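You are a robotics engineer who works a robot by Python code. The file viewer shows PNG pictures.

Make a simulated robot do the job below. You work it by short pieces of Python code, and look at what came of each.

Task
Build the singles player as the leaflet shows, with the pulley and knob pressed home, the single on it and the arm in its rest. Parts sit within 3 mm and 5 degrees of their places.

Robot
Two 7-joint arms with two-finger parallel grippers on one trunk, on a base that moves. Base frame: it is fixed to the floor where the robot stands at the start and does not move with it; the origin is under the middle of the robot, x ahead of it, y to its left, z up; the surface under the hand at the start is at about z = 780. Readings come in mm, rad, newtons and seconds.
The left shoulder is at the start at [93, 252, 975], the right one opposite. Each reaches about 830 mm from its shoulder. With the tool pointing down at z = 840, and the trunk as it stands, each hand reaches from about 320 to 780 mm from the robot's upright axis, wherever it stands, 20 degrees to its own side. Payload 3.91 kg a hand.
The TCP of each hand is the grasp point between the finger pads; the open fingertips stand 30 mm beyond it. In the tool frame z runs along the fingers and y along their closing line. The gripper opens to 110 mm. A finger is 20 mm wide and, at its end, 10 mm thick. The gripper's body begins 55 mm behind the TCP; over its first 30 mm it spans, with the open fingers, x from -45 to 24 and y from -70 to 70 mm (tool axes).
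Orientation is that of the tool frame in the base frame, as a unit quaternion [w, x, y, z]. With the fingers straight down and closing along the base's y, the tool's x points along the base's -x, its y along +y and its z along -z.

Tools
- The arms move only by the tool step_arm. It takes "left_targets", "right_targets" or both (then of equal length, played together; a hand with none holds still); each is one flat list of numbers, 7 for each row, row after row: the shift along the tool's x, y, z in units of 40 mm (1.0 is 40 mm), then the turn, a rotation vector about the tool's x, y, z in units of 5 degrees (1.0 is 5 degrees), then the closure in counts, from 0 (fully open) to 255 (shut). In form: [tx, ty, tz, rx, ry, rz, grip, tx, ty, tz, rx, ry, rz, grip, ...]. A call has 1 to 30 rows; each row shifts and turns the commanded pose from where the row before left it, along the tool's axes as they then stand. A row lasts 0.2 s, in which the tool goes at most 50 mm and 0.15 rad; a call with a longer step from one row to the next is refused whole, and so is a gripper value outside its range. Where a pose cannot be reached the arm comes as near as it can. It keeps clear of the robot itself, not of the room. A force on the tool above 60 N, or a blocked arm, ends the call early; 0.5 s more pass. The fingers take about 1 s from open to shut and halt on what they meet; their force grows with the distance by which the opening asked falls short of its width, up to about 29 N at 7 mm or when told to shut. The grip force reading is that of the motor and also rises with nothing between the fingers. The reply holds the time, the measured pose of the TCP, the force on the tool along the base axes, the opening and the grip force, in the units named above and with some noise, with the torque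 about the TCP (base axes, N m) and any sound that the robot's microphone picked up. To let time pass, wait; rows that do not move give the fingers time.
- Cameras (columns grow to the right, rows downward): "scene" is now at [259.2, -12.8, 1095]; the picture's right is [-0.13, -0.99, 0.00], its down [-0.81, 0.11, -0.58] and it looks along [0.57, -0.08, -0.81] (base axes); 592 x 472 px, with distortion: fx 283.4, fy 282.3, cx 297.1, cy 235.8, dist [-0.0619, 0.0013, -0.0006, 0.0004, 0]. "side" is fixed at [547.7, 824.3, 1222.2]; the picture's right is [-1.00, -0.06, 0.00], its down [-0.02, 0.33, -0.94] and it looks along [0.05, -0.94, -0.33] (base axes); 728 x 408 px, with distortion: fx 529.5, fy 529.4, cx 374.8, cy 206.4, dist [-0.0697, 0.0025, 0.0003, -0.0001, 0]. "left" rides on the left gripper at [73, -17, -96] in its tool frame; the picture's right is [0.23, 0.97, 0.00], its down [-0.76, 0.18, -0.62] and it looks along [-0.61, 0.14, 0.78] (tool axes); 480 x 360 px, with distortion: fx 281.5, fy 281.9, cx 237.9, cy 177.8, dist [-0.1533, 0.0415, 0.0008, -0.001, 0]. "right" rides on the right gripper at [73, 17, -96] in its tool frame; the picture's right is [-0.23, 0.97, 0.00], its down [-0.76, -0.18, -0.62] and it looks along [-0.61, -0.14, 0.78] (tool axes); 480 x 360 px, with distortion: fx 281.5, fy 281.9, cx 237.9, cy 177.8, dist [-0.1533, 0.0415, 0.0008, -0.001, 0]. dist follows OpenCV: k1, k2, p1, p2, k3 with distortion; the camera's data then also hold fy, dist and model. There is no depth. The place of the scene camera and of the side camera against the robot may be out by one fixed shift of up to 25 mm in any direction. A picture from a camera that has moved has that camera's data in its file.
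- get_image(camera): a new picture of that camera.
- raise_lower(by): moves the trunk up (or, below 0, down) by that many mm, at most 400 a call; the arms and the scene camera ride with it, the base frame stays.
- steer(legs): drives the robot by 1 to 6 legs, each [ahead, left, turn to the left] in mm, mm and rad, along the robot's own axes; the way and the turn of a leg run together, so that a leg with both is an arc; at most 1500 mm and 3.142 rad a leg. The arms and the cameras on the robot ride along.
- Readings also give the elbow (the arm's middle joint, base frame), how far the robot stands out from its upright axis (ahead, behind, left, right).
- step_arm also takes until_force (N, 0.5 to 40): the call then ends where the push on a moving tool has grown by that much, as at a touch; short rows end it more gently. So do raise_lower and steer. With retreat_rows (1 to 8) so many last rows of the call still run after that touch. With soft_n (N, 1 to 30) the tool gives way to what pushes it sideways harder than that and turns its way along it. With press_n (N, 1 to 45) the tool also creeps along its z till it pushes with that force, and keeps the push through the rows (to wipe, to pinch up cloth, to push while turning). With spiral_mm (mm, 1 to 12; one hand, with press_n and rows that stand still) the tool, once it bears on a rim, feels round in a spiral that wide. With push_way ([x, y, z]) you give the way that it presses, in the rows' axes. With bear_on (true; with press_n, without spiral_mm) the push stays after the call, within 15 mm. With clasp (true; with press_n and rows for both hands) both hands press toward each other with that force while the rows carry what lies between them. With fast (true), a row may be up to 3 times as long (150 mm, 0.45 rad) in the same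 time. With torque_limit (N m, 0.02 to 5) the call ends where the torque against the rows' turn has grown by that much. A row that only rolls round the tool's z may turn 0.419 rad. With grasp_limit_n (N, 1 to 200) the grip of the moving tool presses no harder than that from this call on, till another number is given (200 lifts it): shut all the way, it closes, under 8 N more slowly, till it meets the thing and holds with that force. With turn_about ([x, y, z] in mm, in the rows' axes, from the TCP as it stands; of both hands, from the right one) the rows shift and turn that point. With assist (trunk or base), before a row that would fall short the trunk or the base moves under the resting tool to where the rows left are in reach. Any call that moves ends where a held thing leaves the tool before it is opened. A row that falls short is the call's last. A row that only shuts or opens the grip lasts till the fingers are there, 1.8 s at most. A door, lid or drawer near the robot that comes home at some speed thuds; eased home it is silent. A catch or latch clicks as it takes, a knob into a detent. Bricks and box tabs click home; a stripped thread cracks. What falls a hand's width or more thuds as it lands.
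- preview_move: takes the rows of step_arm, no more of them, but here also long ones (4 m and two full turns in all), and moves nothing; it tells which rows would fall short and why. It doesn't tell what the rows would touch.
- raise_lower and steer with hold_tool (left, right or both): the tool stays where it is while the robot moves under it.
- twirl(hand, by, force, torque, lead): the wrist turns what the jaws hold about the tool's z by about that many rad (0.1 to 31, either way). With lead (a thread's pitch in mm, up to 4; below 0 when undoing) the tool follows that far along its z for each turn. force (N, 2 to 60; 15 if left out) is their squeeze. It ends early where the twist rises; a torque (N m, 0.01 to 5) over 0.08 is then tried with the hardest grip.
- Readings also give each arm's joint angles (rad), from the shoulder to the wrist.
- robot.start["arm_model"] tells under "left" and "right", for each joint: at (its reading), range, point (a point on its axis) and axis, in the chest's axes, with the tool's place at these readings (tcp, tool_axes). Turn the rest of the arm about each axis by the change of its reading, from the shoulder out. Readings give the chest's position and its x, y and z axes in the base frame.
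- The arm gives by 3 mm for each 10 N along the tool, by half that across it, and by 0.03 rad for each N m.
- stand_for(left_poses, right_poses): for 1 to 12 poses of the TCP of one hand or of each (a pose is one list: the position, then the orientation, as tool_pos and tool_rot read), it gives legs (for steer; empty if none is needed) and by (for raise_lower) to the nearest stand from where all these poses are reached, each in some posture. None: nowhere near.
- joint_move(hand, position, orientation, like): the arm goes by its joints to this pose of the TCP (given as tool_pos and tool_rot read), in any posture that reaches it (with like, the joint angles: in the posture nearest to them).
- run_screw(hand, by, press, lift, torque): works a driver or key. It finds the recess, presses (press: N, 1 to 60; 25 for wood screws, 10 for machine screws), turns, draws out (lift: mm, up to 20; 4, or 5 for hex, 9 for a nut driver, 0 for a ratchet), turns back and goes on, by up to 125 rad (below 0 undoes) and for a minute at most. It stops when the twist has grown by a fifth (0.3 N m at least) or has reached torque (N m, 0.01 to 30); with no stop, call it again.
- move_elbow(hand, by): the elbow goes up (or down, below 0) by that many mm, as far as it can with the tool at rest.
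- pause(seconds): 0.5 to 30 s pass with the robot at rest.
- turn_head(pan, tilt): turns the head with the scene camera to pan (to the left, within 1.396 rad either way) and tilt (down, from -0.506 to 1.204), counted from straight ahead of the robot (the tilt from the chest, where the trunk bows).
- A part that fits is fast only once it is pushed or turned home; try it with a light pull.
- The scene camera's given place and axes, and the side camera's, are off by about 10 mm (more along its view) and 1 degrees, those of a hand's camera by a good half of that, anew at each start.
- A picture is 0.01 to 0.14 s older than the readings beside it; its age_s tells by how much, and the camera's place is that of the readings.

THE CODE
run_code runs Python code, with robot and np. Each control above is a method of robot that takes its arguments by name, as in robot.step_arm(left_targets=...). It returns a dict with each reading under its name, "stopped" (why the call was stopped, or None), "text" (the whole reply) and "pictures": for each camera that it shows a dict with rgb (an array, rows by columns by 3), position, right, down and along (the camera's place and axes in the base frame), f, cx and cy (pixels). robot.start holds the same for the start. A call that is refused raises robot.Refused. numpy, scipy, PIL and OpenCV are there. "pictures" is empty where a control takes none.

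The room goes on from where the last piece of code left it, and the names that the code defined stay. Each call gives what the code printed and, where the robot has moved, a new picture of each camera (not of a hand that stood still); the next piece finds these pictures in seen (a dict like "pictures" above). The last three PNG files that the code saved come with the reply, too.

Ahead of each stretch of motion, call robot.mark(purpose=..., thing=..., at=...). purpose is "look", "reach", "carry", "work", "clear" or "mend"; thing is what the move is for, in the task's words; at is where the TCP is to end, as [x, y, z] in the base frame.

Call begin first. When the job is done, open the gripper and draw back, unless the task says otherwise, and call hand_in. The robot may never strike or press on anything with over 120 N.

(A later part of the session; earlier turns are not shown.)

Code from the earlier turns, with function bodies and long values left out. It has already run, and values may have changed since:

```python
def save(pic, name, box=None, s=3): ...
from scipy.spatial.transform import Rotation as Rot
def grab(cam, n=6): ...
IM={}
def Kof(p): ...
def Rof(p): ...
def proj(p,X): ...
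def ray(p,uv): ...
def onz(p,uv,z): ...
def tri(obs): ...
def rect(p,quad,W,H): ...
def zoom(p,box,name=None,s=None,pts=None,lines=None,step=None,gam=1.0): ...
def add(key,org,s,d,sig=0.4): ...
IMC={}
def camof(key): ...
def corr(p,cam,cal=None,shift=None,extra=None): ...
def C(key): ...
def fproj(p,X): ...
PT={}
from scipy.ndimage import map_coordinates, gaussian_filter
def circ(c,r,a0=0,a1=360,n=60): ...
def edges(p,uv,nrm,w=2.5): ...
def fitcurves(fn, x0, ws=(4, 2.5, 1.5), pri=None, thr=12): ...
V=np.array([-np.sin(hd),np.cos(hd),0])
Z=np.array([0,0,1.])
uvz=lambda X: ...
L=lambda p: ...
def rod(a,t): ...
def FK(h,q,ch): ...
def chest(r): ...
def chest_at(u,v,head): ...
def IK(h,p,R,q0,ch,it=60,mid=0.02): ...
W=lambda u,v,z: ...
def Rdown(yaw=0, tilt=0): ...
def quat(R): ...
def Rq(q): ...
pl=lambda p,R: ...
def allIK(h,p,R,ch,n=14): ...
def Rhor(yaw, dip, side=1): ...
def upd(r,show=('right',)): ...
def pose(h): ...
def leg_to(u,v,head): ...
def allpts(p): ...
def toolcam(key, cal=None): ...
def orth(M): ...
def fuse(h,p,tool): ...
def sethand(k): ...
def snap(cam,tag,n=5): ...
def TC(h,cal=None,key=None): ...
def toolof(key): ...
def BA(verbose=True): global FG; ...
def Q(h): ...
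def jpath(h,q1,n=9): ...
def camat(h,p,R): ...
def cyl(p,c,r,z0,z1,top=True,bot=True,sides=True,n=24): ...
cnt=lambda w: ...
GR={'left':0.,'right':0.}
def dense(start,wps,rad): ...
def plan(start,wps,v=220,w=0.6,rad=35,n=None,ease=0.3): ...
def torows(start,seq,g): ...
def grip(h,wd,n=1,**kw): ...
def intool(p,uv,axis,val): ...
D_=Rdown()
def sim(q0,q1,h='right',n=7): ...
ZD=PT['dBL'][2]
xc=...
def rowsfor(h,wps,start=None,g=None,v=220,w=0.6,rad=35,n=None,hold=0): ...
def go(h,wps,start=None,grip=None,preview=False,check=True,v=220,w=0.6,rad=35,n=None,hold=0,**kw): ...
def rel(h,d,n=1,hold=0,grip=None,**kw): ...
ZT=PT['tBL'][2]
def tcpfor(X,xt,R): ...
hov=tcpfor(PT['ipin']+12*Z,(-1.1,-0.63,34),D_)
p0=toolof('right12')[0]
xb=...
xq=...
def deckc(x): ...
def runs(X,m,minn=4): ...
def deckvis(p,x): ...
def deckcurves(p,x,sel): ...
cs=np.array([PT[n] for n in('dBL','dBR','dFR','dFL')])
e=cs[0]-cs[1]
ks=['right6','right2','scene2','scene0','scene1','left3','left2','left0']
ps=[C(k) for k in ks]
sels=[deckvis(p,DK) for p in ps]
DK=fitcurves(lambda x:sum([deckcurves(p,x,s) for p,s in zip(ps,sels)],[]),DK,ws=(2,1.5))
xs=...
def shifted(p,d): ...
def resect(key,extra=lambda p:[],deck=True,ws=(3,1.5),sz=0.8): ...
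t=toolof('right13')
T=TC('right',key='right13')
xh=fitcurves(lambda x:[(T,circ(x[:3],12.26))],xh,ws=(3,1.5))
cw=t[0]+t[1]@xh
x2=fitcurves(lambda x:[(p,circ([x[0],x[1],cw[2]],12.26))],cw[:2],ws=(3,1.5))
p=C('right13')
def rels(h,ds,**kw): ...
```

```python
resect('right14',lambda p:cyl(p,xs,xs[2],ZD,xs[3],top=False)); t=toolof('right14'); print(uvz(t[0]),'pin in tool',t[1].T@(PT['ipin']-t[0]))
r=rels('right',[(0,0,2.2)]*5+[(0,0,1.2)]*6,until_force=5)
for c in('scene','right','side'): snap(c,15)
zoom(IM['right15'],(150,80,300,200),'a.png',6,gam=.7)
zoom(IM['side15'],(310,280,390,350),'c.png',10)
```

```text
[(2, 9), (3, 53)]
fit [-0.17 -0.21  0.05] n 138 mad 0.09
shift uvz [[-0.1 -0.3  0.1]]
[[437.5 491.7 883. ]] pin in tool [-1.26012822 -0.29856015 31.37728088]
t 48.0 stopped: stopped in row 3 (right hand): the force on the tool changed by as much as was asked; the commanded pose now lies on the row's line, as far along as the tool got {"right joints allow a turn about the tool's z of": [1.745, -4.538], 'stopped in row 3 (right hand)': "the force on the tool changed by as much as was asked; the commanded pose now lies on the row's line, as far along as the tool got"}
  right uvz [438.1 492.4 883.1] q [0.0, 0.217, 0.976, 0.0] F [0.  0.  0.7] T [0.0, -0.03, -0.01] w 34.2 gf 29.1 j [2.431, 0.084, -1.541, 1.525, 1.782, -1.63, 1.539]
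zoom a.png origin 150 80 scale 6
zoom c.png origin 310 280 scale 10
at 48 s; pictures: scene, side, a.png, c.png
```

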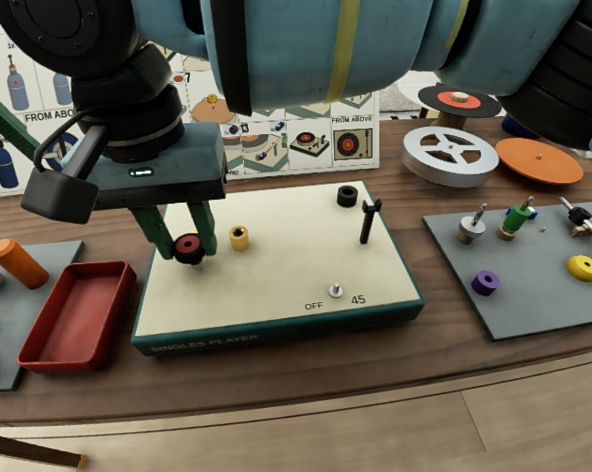

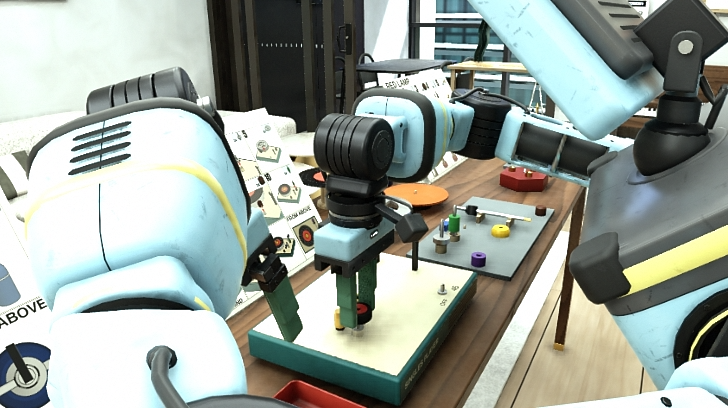

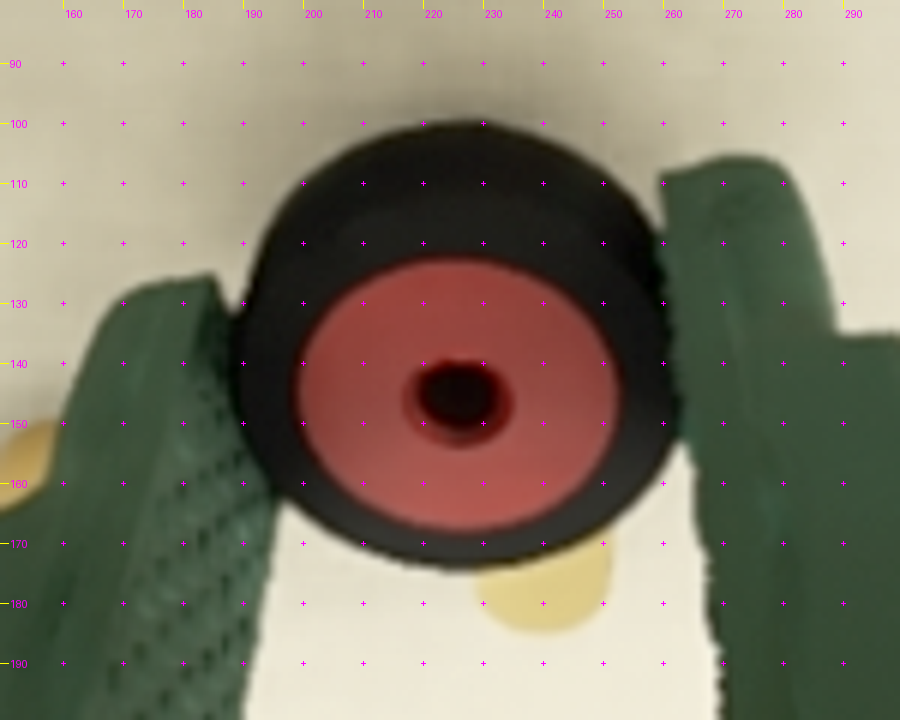

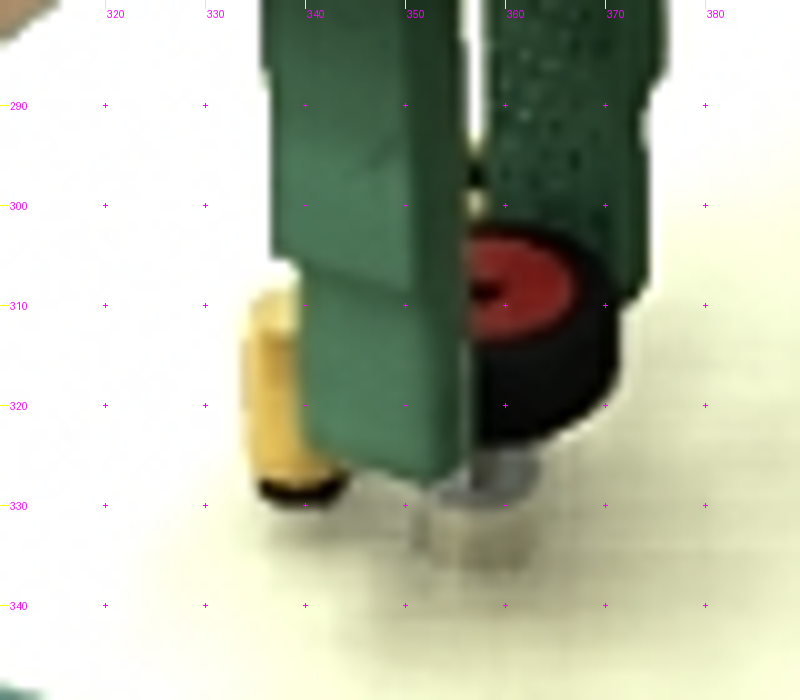

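```python
def tcirc(x,r,a0=0,a1=360,n=80,dz=0):
    return np.array(x[:3])+circ([0,0,dz],r,a0,a1,n)@Rot.from_rotvec(np.radians([x[3],x[4],0])).as_matrix().T
for k in('right12','right13','right14','right15'):
    T=TC('right',key=k); x=fitcurves(lambda x:[(T,tcirc(x,12.26))],[*xh,0,0],ws=(2,1.5))
resect('scene15'); ps=[C('scene15'),C('side15')]
x2=fitcurves(lambda x:[(ps[0],circ(x,12.26)),(ps[1],circ(x,12.26,75,245))],W(438.7,491.4,862),ws=(2,1.5)); print(uvz(x2))
resect('right15',lambda p:cyl(p,xs,xs[2],ZD,xs[3],top=False)); t=toolof('right15'); print(uvz(t[0]+t[1]@x[:3]))
p=ps[0]; zoom(p,(160,215,230,285),'a.png',12,lines=[fproj(p,circ(x2,12.26))]+[fproj(p,o) for _,o in cyl(p,xq,xq[2],ZD,xq[3])],gam=.7)
p=C('right15'); zoom(p,(150,80,300,200),'b.png',7,gam=.6,lines=[fproj(p,circ([*xc[:2],851.7],6.4))])
p=C('right8'); resect('right8',lambda p:cyl(p,xb,xb[2],ZD,xb[3])); p=C('right8'); zoom(p,(170,50,290,180),'c.png',7,pts=allpts(p),lines=[fproj(p,o) for _,o in cyl(p,xq,xq[2],ZD,xq[3])+cyl(p,xq,3,xq[3],850.5)])
```

```text
fit [-1.02 -0.6  20.85 -0.1   0.17] n 80 mad 0.05
fit [-1.12 -0.61 20.85 -0.2   0.02] n 80 mad 0.1
fit [-1.12 -0.61 20.85 -0.17  0.02] n 80 mad 0.09
fit [-1.08 -0.59 20.79 -0.2   0.11] n 80 mad 0.09
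[(1, 6), (1, 10), (1, 46), (2, 14), (2, 26), (2, 28), (3, 36), (3, 11)]
fit [0.03 0.01 0.14] n 207 mad 0.04
shift uvz [[0.  0.  0.1]]
fit [604.57 260.37 863.46] n 109 mad 0.11
[[437.9 491.5 863.5]]
[(2, 9), (3, 53)]
fit [-0.15 -0.27  0.09] n 138 mad 0.09
shift uvz [[-0.  -0.3  0.1]]
[[438.7 491.1 862.2]]
zoom a.png origin 160 215 scale 12
zoom b.png origin 150 80 scale 7
[(3, 48)]
fit [-0.33  0.3  -0.66] n 169 mad 0.19
shift uvz [[-0.4  0.1 -0.7]]
zoom c.png origin 170 50 scale 7
at 48 s; pictures: a.png, b.png, c.png
```

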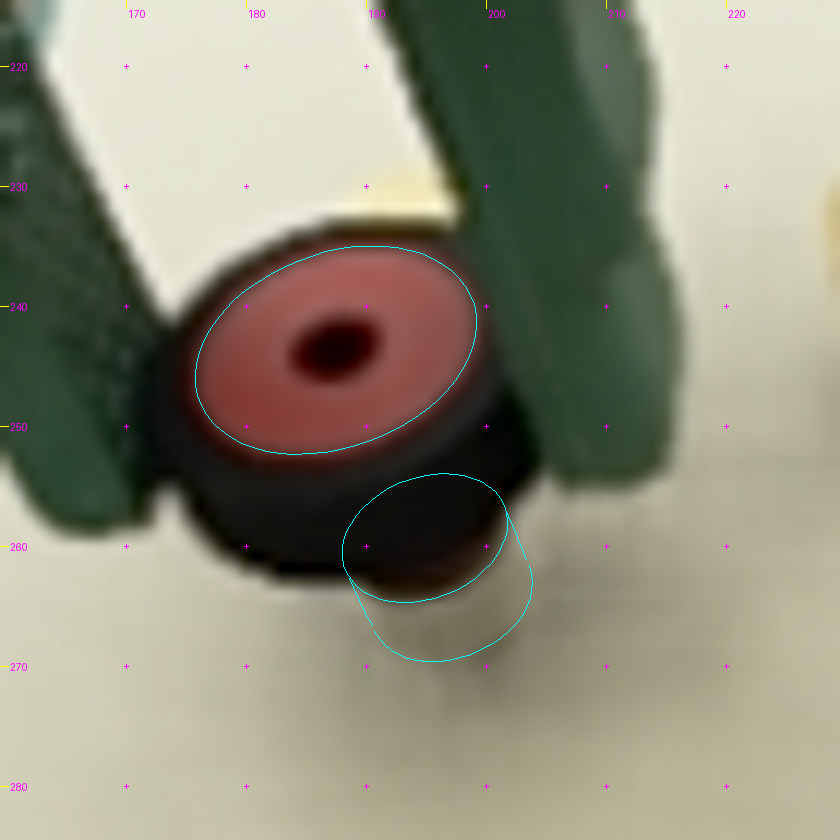

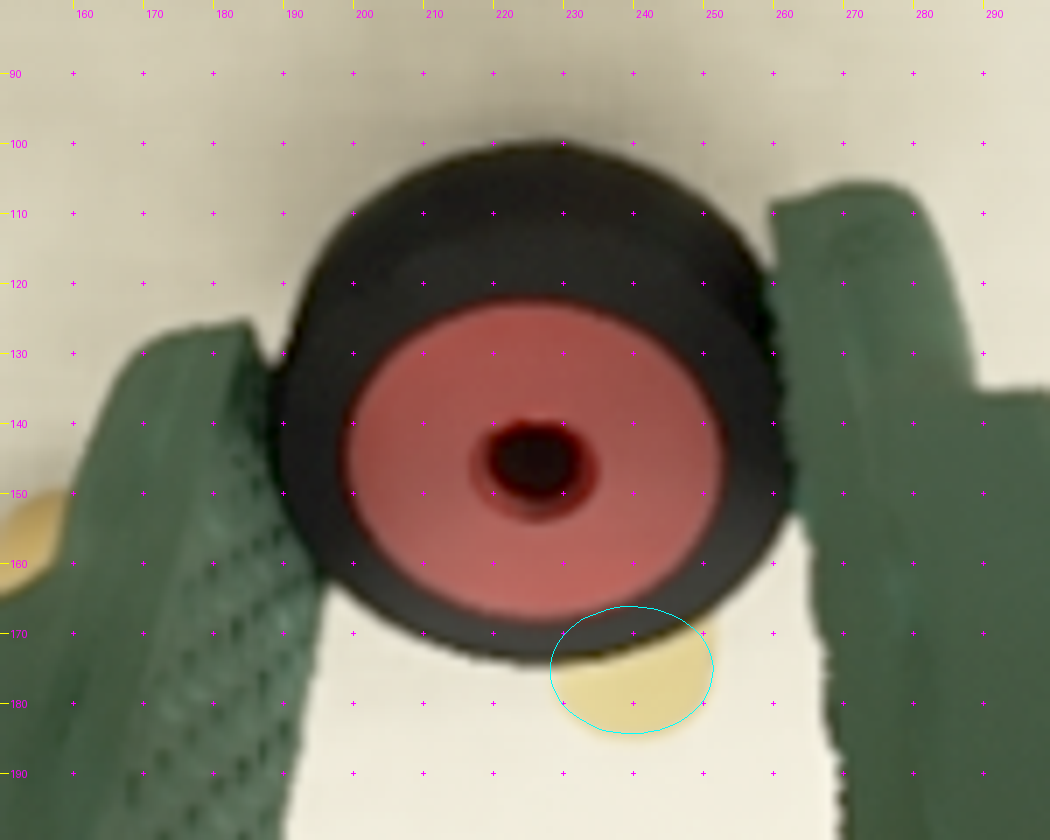

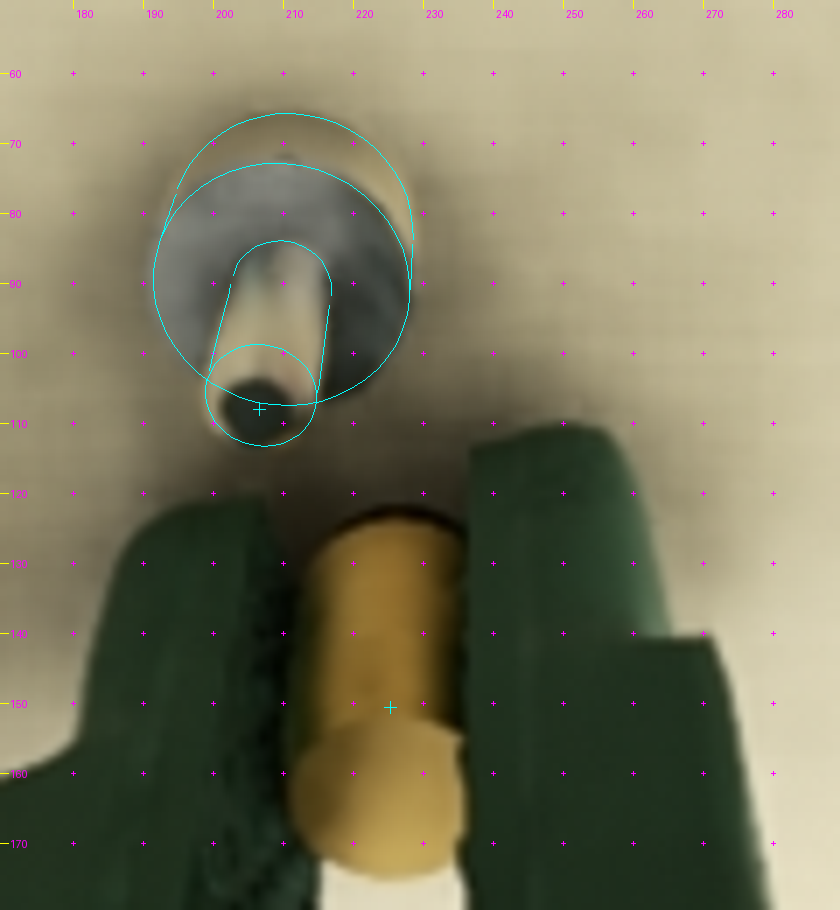

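```python
robot.mark(purpose='work',thing='idler wheel',at=W(437.7,492,869.5).tolist())
r=rel('right',(0,0,0),1,hold=3,press_n=7,spiral_mm=1.5)
for c in('scene','right','side'): snap(c,16)
zoom(IM['right16'],(150,80,300,200),'a.png',6,gam=.7)
zoom(IM['side16'],(310,280,390,350),'c.png',10)
```

```text
t 51.7 stopped: stopped in row 4 (right hand): it sank and bears again, or is held from two sides; the commanded pose is now the measured one {'left_mean force': [0.09, 0.19, -0.07], 'right_mean force': [1.44, -0.55, 3.83], "right joints allow a turn about the tool's z of": [1.745, -4.538], 'the right tool went since the first touch': [0.5, -0.5, -14.9], 'stopped in row 4 (right hand)': 'it sank and bears again, or is held from two sides; the commanded pose is now the measured one'}
  right uvz [438.8 491.5 867.6] q [0.002, 0.218, 0.976, 0.0] F [-0.2 -0.4  0.4] T [0.03, -0.02, 0.01] w 34.2 gf 28.6 j [2.405, 0.089, -1.552, 1.541, 1.754, -1.611, 1.548]
zoom a.png origin 150 80 scale 6
zoom c.png origin 310 280 scale 10
at 52 s; pictures: scene, right, side, a.png, c.png
```

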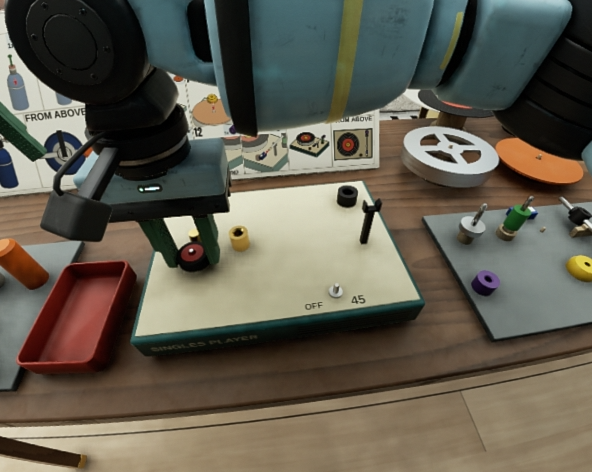

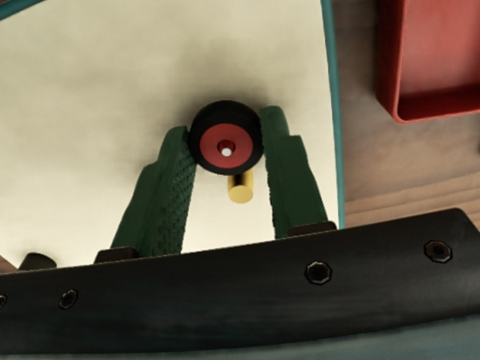

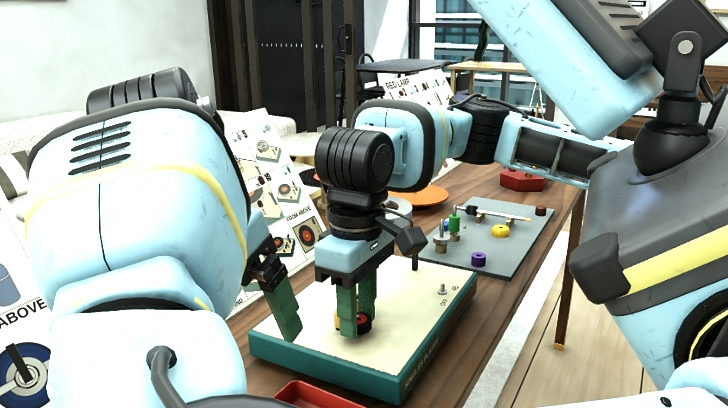

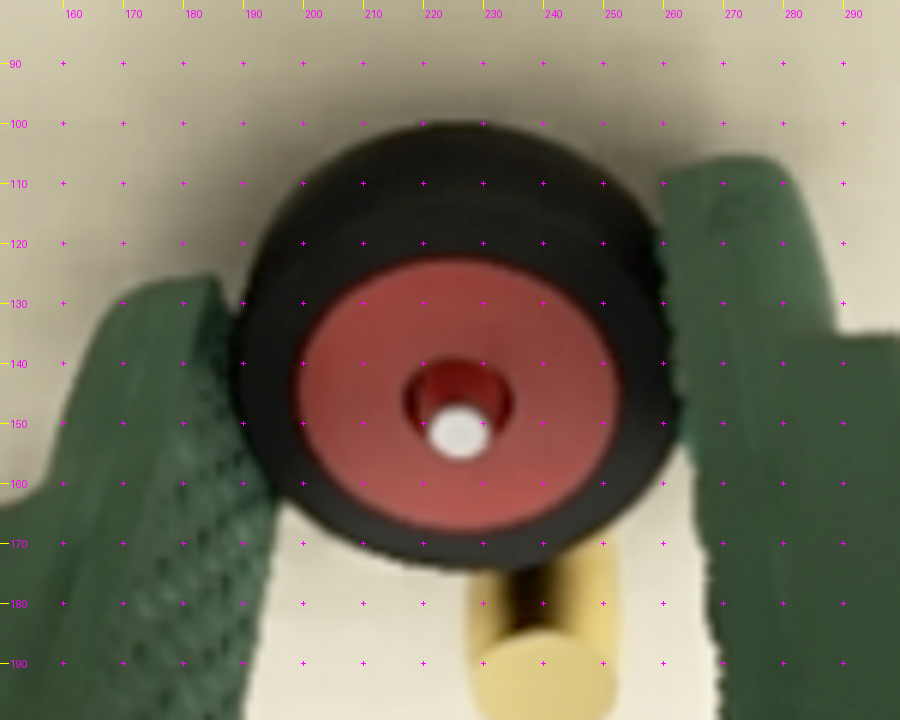

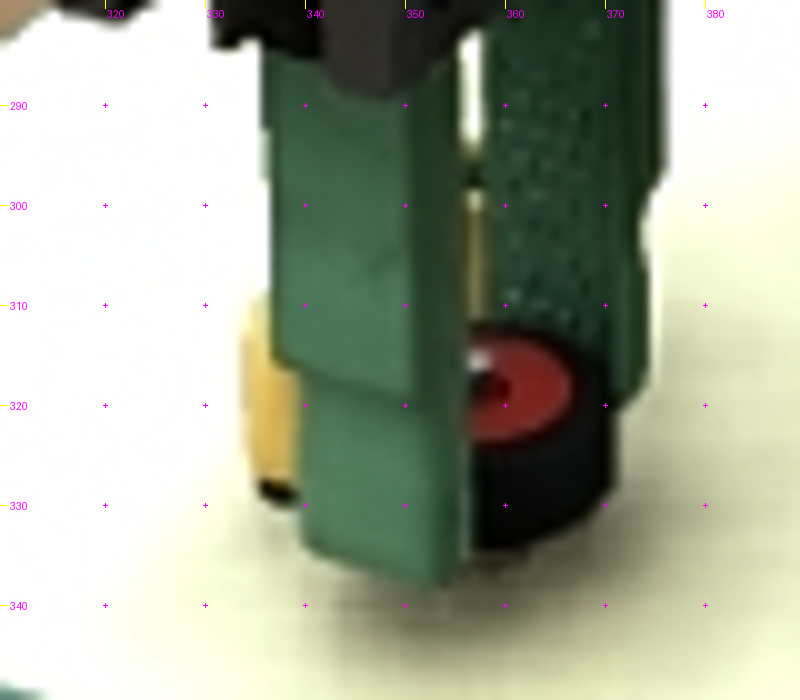

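```python
xf=fitcurves(lambda x:[(C(k),circ(x[:3],x[3])) for k in ['right0','right2','scene2','scene1','scene0']],[*PT['spin'][:2],821,16],ws=(3,2,1.5)); print(uvz(xf[:3]),uvz(PT['spin']))
robot.mark(purpose='clear',thing='idler wheel',at=W(438.5,491.7,955).tolist())
r=grip('right',48)
sp=np.r_[xf[:2],xf[2]+20]
robot.mark(purpose='reach',thing='spindle',at=sp.tolist())
p0=toolof('right16')[0]
r=go('right',[(np.r_[p0[:2],955],D_),(np.r_[sp[:2],955],D_),(np.r_[sp[:2],885],D_)],start=p0,rad=55)
for c in('scene','right','side','left'): snap(c,17)
p=C('right17'); zoom(p,(0,0,480,270),'a.png',3,pts=allpts(p),lines=[fproj(p,circ(xf[:3],xf[3]))])
p=C('side0'); zoom(p,(420,195,495,275),'b.png',12,lines=[fproj(p,o) for _,o in cyl(p,xf,xf[3],xf[2]-7,xf[2])+cyl(p,xf,10,ZT,ZT+18,top=False)],pts=fproj(p,np.array([[*PT['pil'][:2],z] for z in range(790,870,10)])))
```

```text
fit [479.96 -79.44 818.44  16.19] n 284 mad 0.12
[[468.6 130.8 818.4]] [[468.7 131.2 853.9]]
t 52.3 stopped: None {'left_mean force': [-0.01, 0.07, 0.02], 'right_mean force': [0.01, 0.15, 0.4], "right joints allow a turn about the tool's z of": [1.745, -4.538]}
  right uvz [438.6 491.4 867.5] q [0.002, 0.218, 0.976, 0.0] F [-0.6  0.3  1.2] T [-0.04, -0.01, -0.02] w 48.4 gf 0.0 j [2.405, 0.089, -1.552, 1.541, 1.754, -1.611, 1.548]
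t 55.7 stopped: None {"right joints allow a turn about the tool's z of": [1.92, -4.014]}
  right uvz [468.1 131.5 885. ] q [0.002, 0.218, 0.976, 0.0] F [-0.   0.8 -0.8] T [0.05, 0.03, 0.0] w 48.4 gf 0.0 j [2.37, 1.075, -1.452, 1.963, 1.735, -1.772, 1.002]
zoom a.png origin 0 0 scale 3
zoom b.png origin 420 195 scale 12
at 56 s; pictures: scene, right, side, a.png, b.png
```

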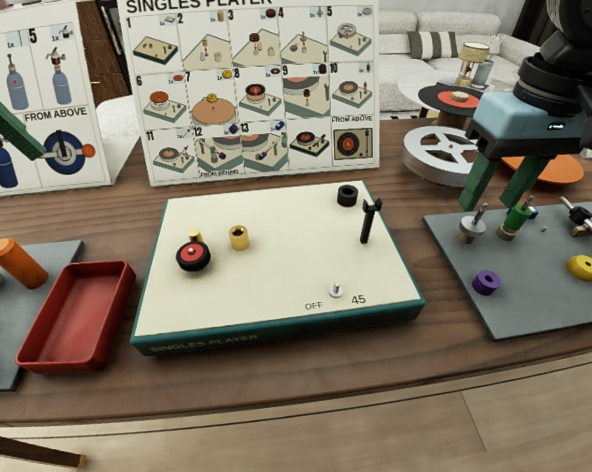

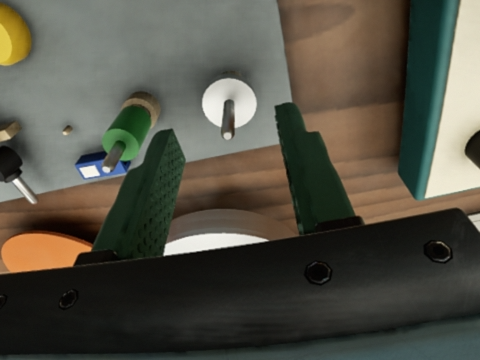

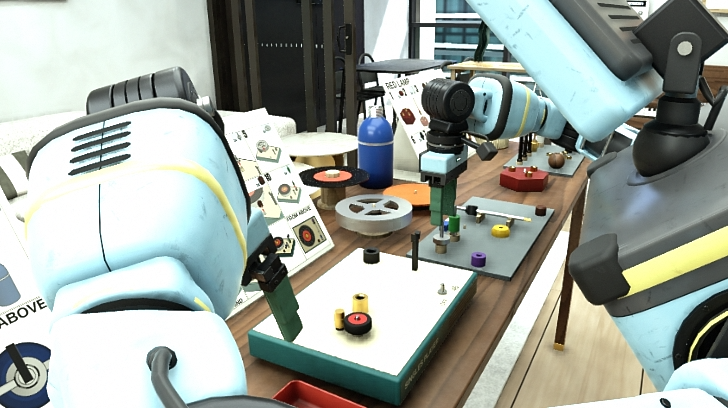

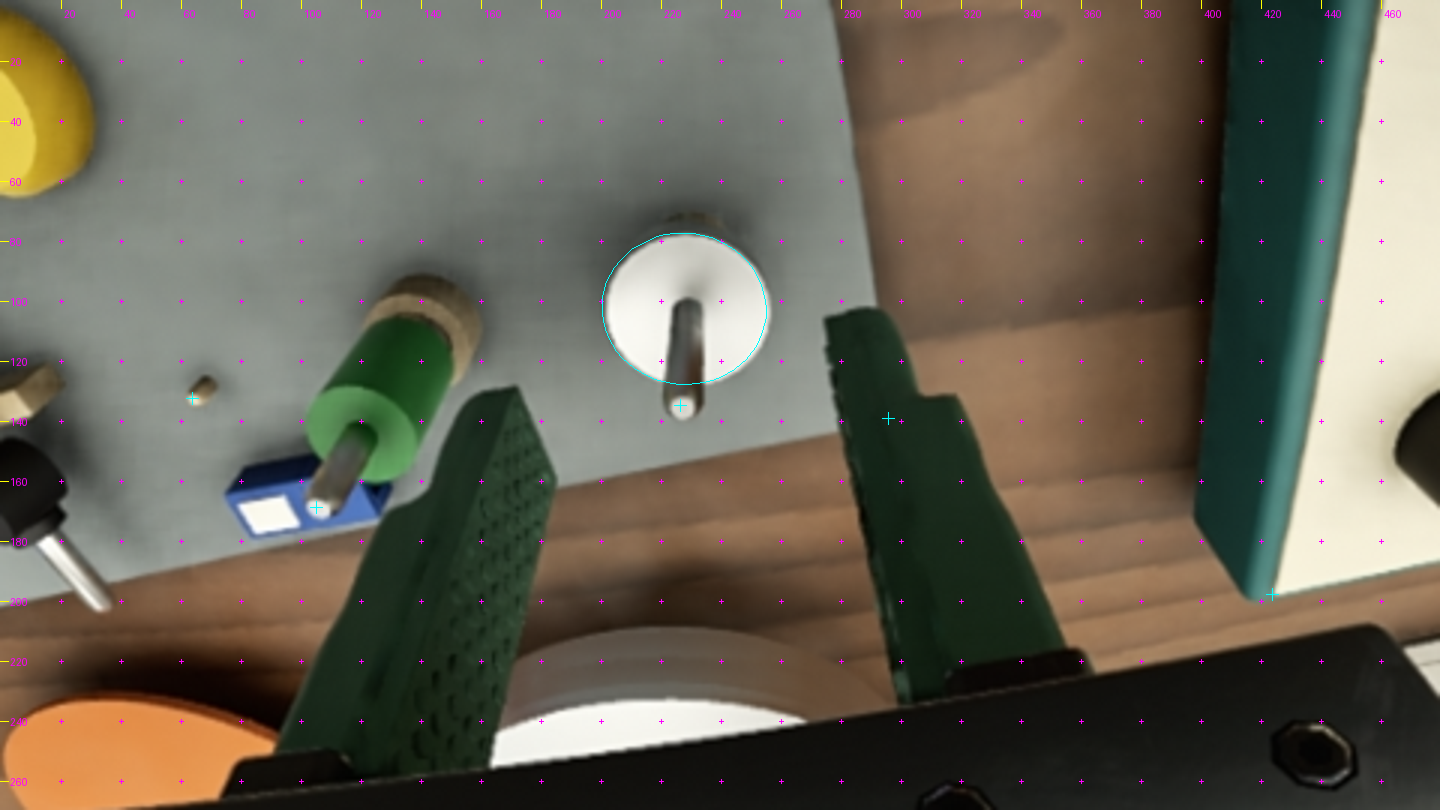

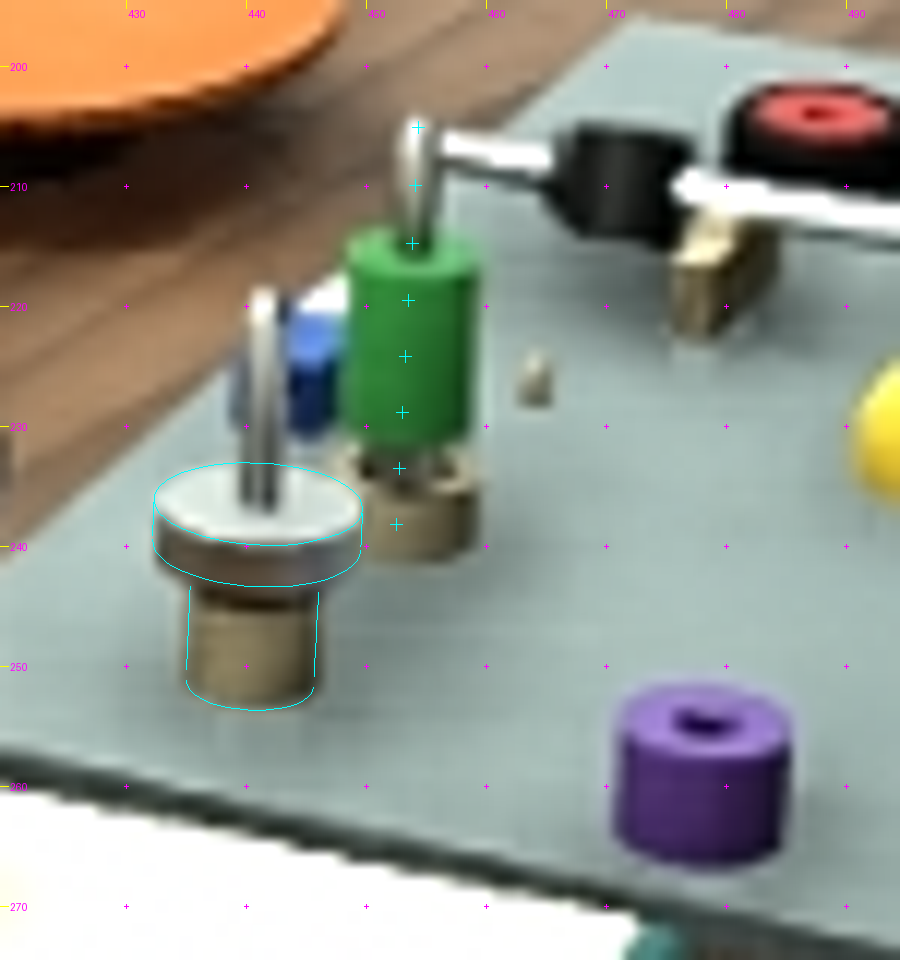

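```python
add('right17',(0,0),3,dict(spin=(683,407),pil=(319,509),peg=(196,398),dBR=(1279,595)))
BA(['spin','pil']); t=toolof('right17'); print(uvz(t[0]))
p=C('right17'); x1=fitcurves(lambda x:[(p,circ([x[0],x[1],xf[2]],x[2]))],[*xf[:2],xf[3]],ws=(2,1.5)); print(uvz([*x1[:2],xf[2]]))
tgt=np.r_[(x1[:2]+PT['spin'][:2])/2,853]+0.6*V
robot.mark(purpose='reach',thing='spindle',at=tgt.tolist())
r=go('right',[(tgt,D_)],start=t[0],v=100,grip=24)
r=grip('right',0)
p=snap('right',18); T=TC('right',key='right18'); t=toolof('right18'); print(uvz(t[0]))
zoom(T,(150,70,300,210),'a.png',7,gam=.7,lines=[fproj(p,circ([*x1[:2],xf[2]],x1[2]))],pts=allpts(p))
```

```text
scene [ 1.7   4.74  9.17 -1.31 -0.3   0.51] [1.81 2.41 2.3  0.09 0.08 0.07]
side [ 1.53 13.97 -7.31 -0.68 -0.47 -0.13] [1.29 1.65 1.82 0.1  0.09 0.11]
left [ 2.91 -6.74  4.06 -0.27 -0.46 -0.11] [0.44 0.6  1.13 0.12 0.1  0.09]
right [ 5.82 -0.62  7.92 -0.68 -0.25  0.25] [0.27 0.51 1.05 0.09 0.07 0.06]
shift [ -4.2  -0.6 -17. ] FG [ 9.61 55.57 29.84]
pil uvz [469.   66.  860.9] [0.5 0.5 1.1] {}
spin uvz [468.9 131.2 853.9] [0.5 0.4 1.1] {}
cost 59.2 466
[[468.4 131.1 883.9]]
fit [480.36 -79.51  16.07] n 55 mad 0.09
[[469.  131.  818.4]]
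t 56.8 stopped: None {"right joints allow a turn about the tool's z of": [1.92, -4.014]}
  right uvz [468.8 132.6 852.7] q [0.001, 0.217, 0.976, -0.001] F [0. 0. 0.] T [-0.01, -0.01, 0.0] w 24.6 gf 0.0 j [2.307, 1.086, -1.471, 1.99, 1.681, -1.714, 1.004]
t 57.4 stopped: None {'left_mean force': [0.04, 0.11, 0.07], 'right_mean force': [-0.39, -0.13, 0.11], "right joints allow a turn about the tool's z of": [1.92, -4.014]}
  right uvz [467.6 131.3 853.5] q [0.001, 0.217, 0.976, 0.0] F [0.5 0.  0.4] T [0.03, 0.01, 0.01] w 6.2 gf 28.4 j [2.307, 1.087, -1.471, 1.99, 1.679, -1.716, 1.002]
[[468.3 131.2 853.6]]
zoom a.png origin 150 70 scale 7
at 57 s; pictures: scene, right, side, a.png
```

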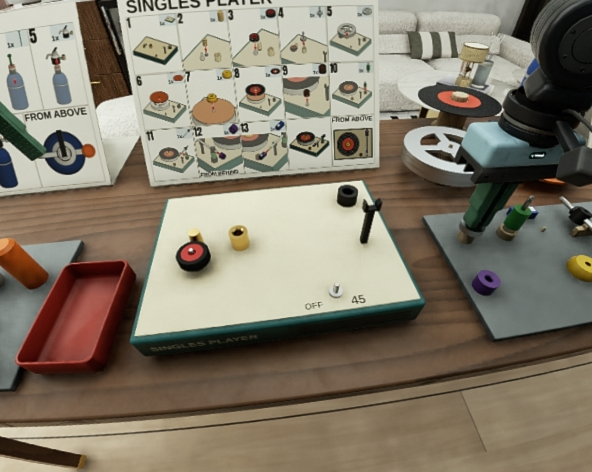

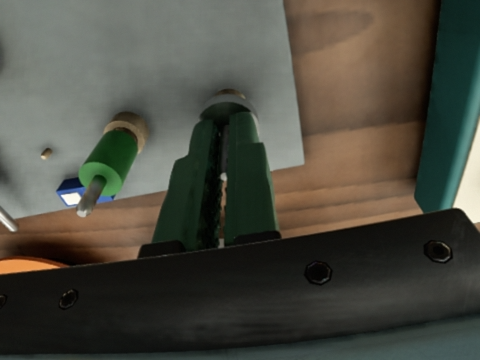

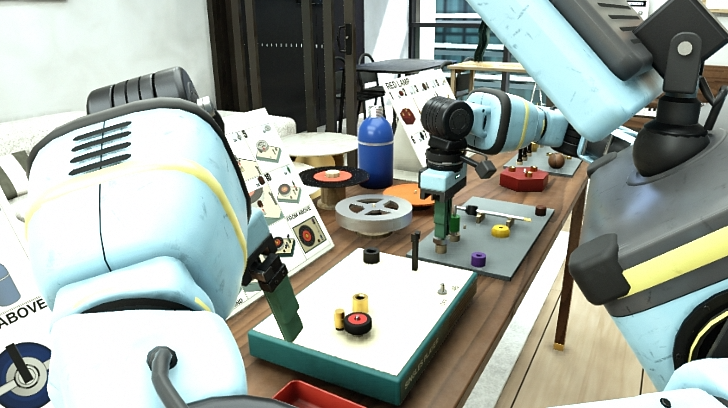

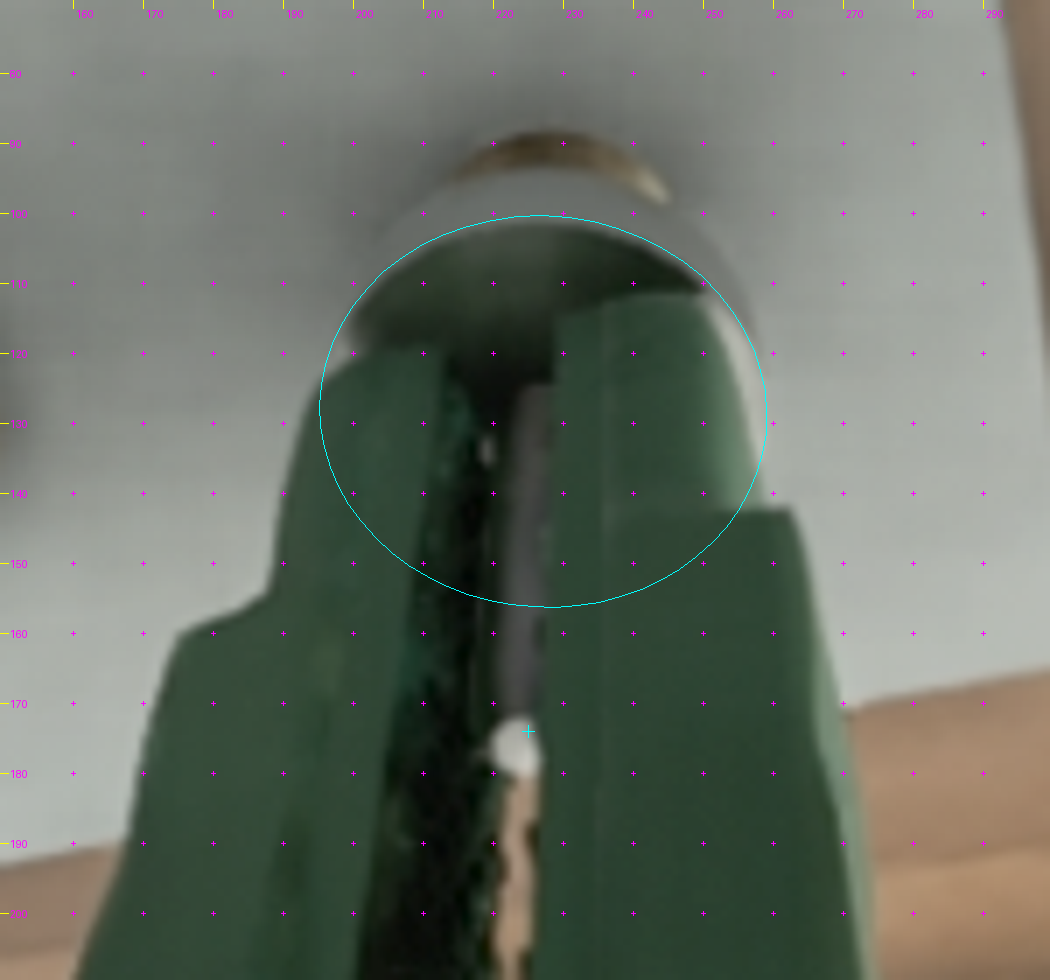

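```python
BR=np.r_[xb[:2],xb[3]]
hov=tcpfor(BR+10*Z,(-0.8,-0.6,66),D_); print(uvz(hov))
robot.mark(purpose='carry',thing='spindle',at=(hov-32*Z).tolist())
p0=toolof('right18')[0]
r=go('right',[(np.r_[p0[:2],978],D_),(np.r_[hov[:2],978],D_),(hov,D_)],start=p0,rad=55)
for c in('scene','right','left','side'): snap(c,19)
resect('right19',lambda p:cyl(p,xs,xs[2],ZD,xs[3],top='far')+[(p,circ([*xc[:2],851.7],6.4))]); t=toolof('right19'); print(uvz(t[0]))
resect('scene19'); resect('left19')
c=t[0]+t[1]@np.array([-0.8,-0.6,35.2]); print(uvz(c),uvz(BR))
for k,box,nm,s in(('right19',(150,50,350,200),'a.png',6),('scene19',(200,170,270,260),'b.png',10),('side19',(325,245,395,325),'c.png',11)):
    p=C(k); zoom(p,box,nm,s,lines=[fproj(p,o) for _,o in cyl(p,c,16,c[2]-7,c[2])+cyl(p,c,5,c[2]-31,c[2]-7,top=False)+cyl(p,xb,xb[2],ZD,xb[3])],gam=.8)
```

```text
[[462.6 442.2 924.3]]
t 60.7 stopped: None {"right joints allow a turn about the tool's z of": [1.745, -4.363]}
  right uvz [463.  442.7 925.4] q [0.001, 0.217, 0.976, 0.0] F [ 1.2 -0.9 -0.5] T [0.0, -0.01, -0.02] w 6.0 gf 29.0 j [2.51, 0.209, -1.531, 1.539, 1.852, -1.677, 1.442]
[(3, 45)]
fit [-0.43  0.42 -0.36] n 207 mad 0.19
shift uvz [[-0.6  0.2 -0.4]]
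[[462.5 442.8 924.6]]
[(1, 16), (1, 46), (2, 70), (3, 70)]
fit [-0.11 -0.13  0.25] n 232 mad 0.1
shift uvz [[-0.  -0.2  0.3]]
[(0, 34), (2, 6), (2, 6), (3, 67)]
fit [-0.26 -0.94 -0.34] n 143 mad 0.1
shift uvz [[ 0.2 -1.  -0.3]]
[[463.3 442.2 889.4]] [[463.4 441.6 848.3]]
zoom a.png origin 150 50 scale 6
zoom b.png origin 200 170 scale 10
zoom c.png origin 325 245 scale 11
at 61 s; pictures: scene, right, side, a.png, b.png, c.png
```

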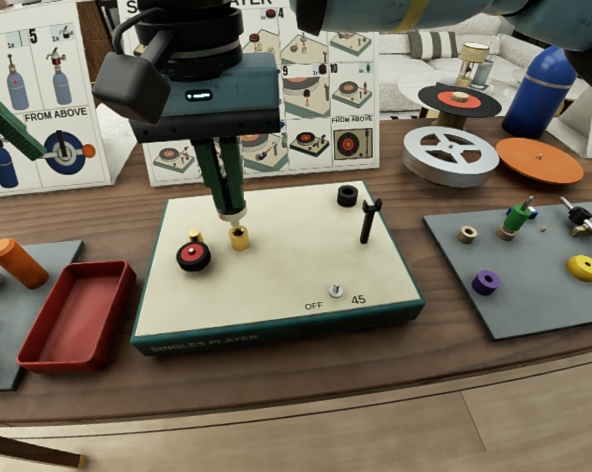

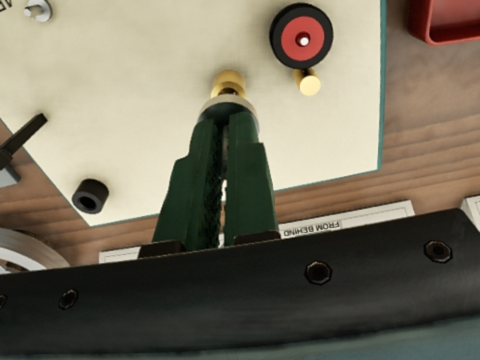

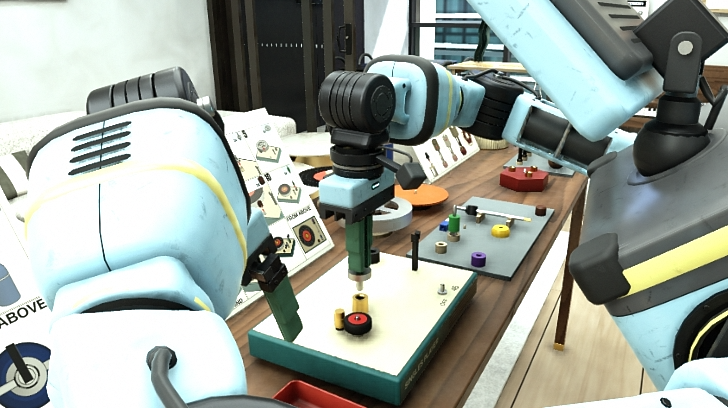

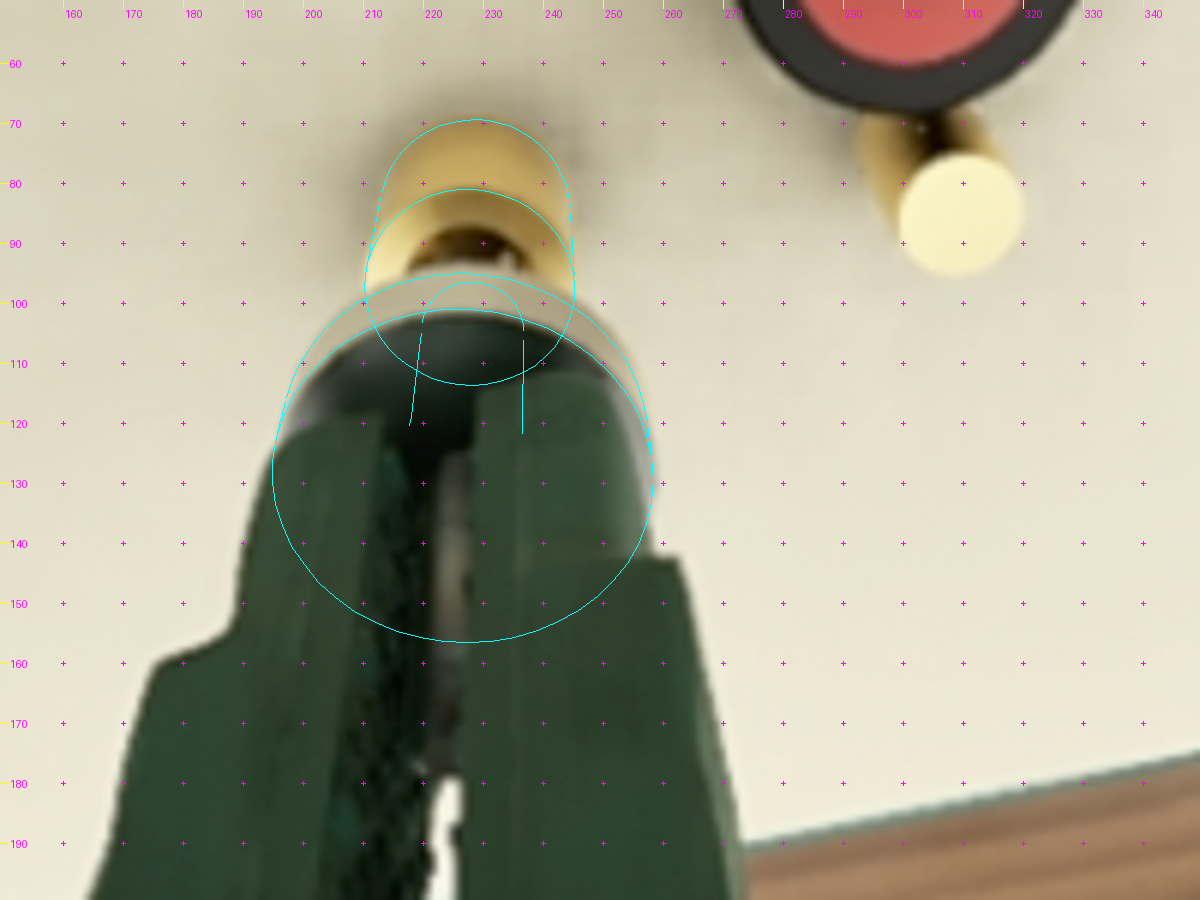

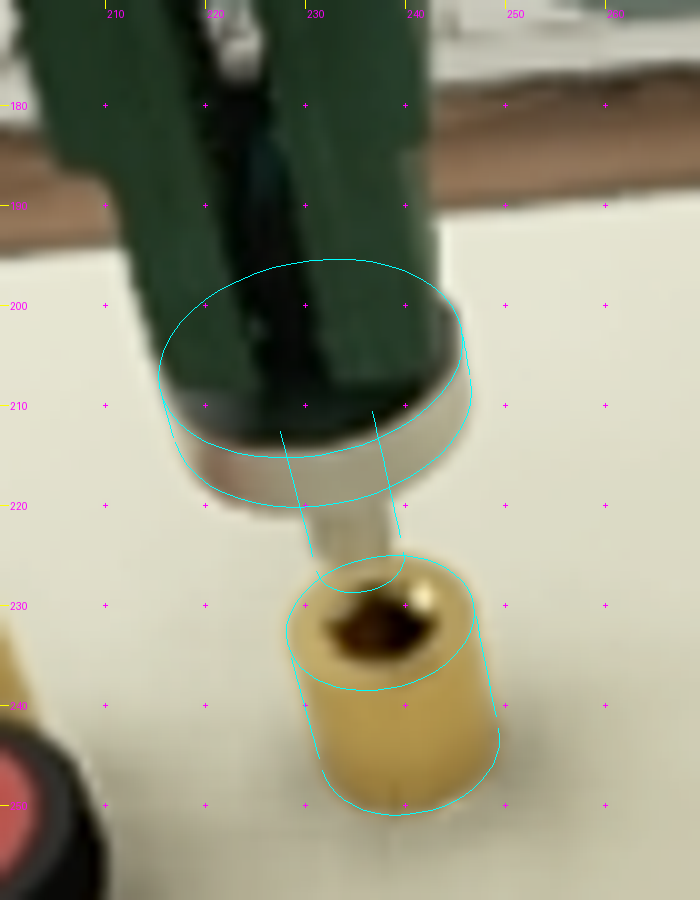

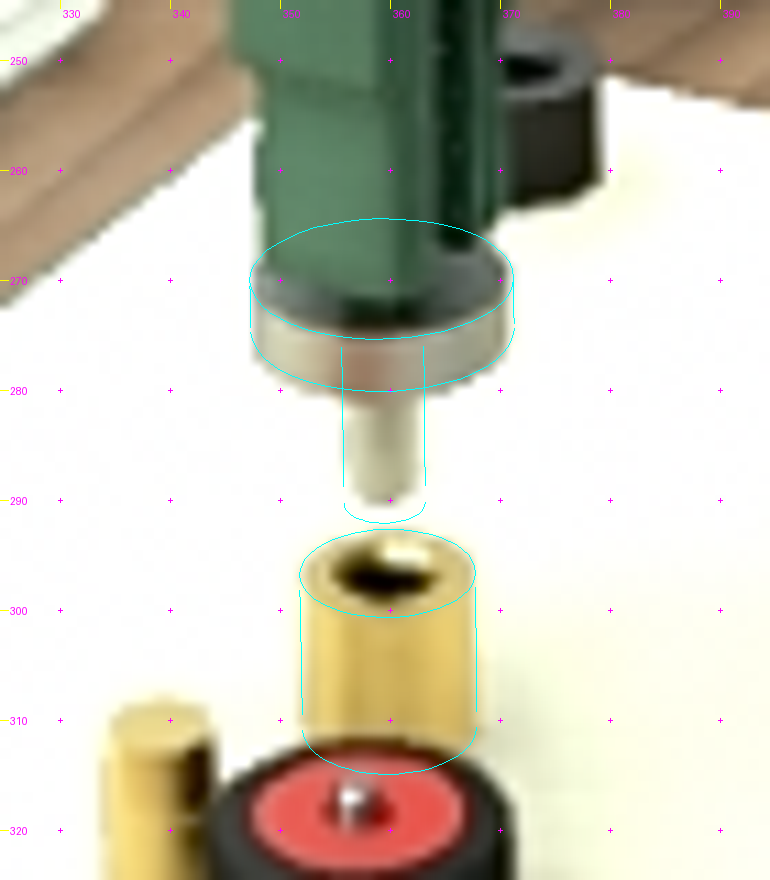

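```python
r=rels('right',[(0,-0.7,4),(0,0,5)]+[(0,0,3)]*7+[(0,0,1.5)]*5,until_force=5)
if pose('right')[0][2]>897:
    robot.mark(purpose='work',thing='spindle',at=(hov-32*Z).tolist())
    r=rel('right',(0,0,0),1,hold=3,press_n=7,spiral_mm=1.5)
for c in('scene','right','side'): snap(c,20)
zoom(IM['side20'],(325,265,395,345),'c.png',10)
```

```text
t 63.7 stopped: stopped in row 13 (right hand): the force on the tool changed by as much as was asked; the commanded pose now lies on the row's line, as far along as the tool got {"right joints allow a turn about the tool's z of": [1.571, -4.363], 'stopped in row 13 (right hand)': "the force on the tool changed by as much as was asked; the commanded pose now lies on the row's line, as far along as the tool got"}
  right uvz [463.9 441.6 894.7] q [0.001, 0.217, 0.976, 0.0] F [-0.3 -0.6 -0.9] T [0.01, 0.01, 0.02] w 6.0 gf 29.2 j [2.456, 0.222, -1.562, 1.578, 1.805, -1.628, 1.456]
zoom c.png origin 325 265 scale 10
at 64 s; pictures: scene, right, side, c.png
```

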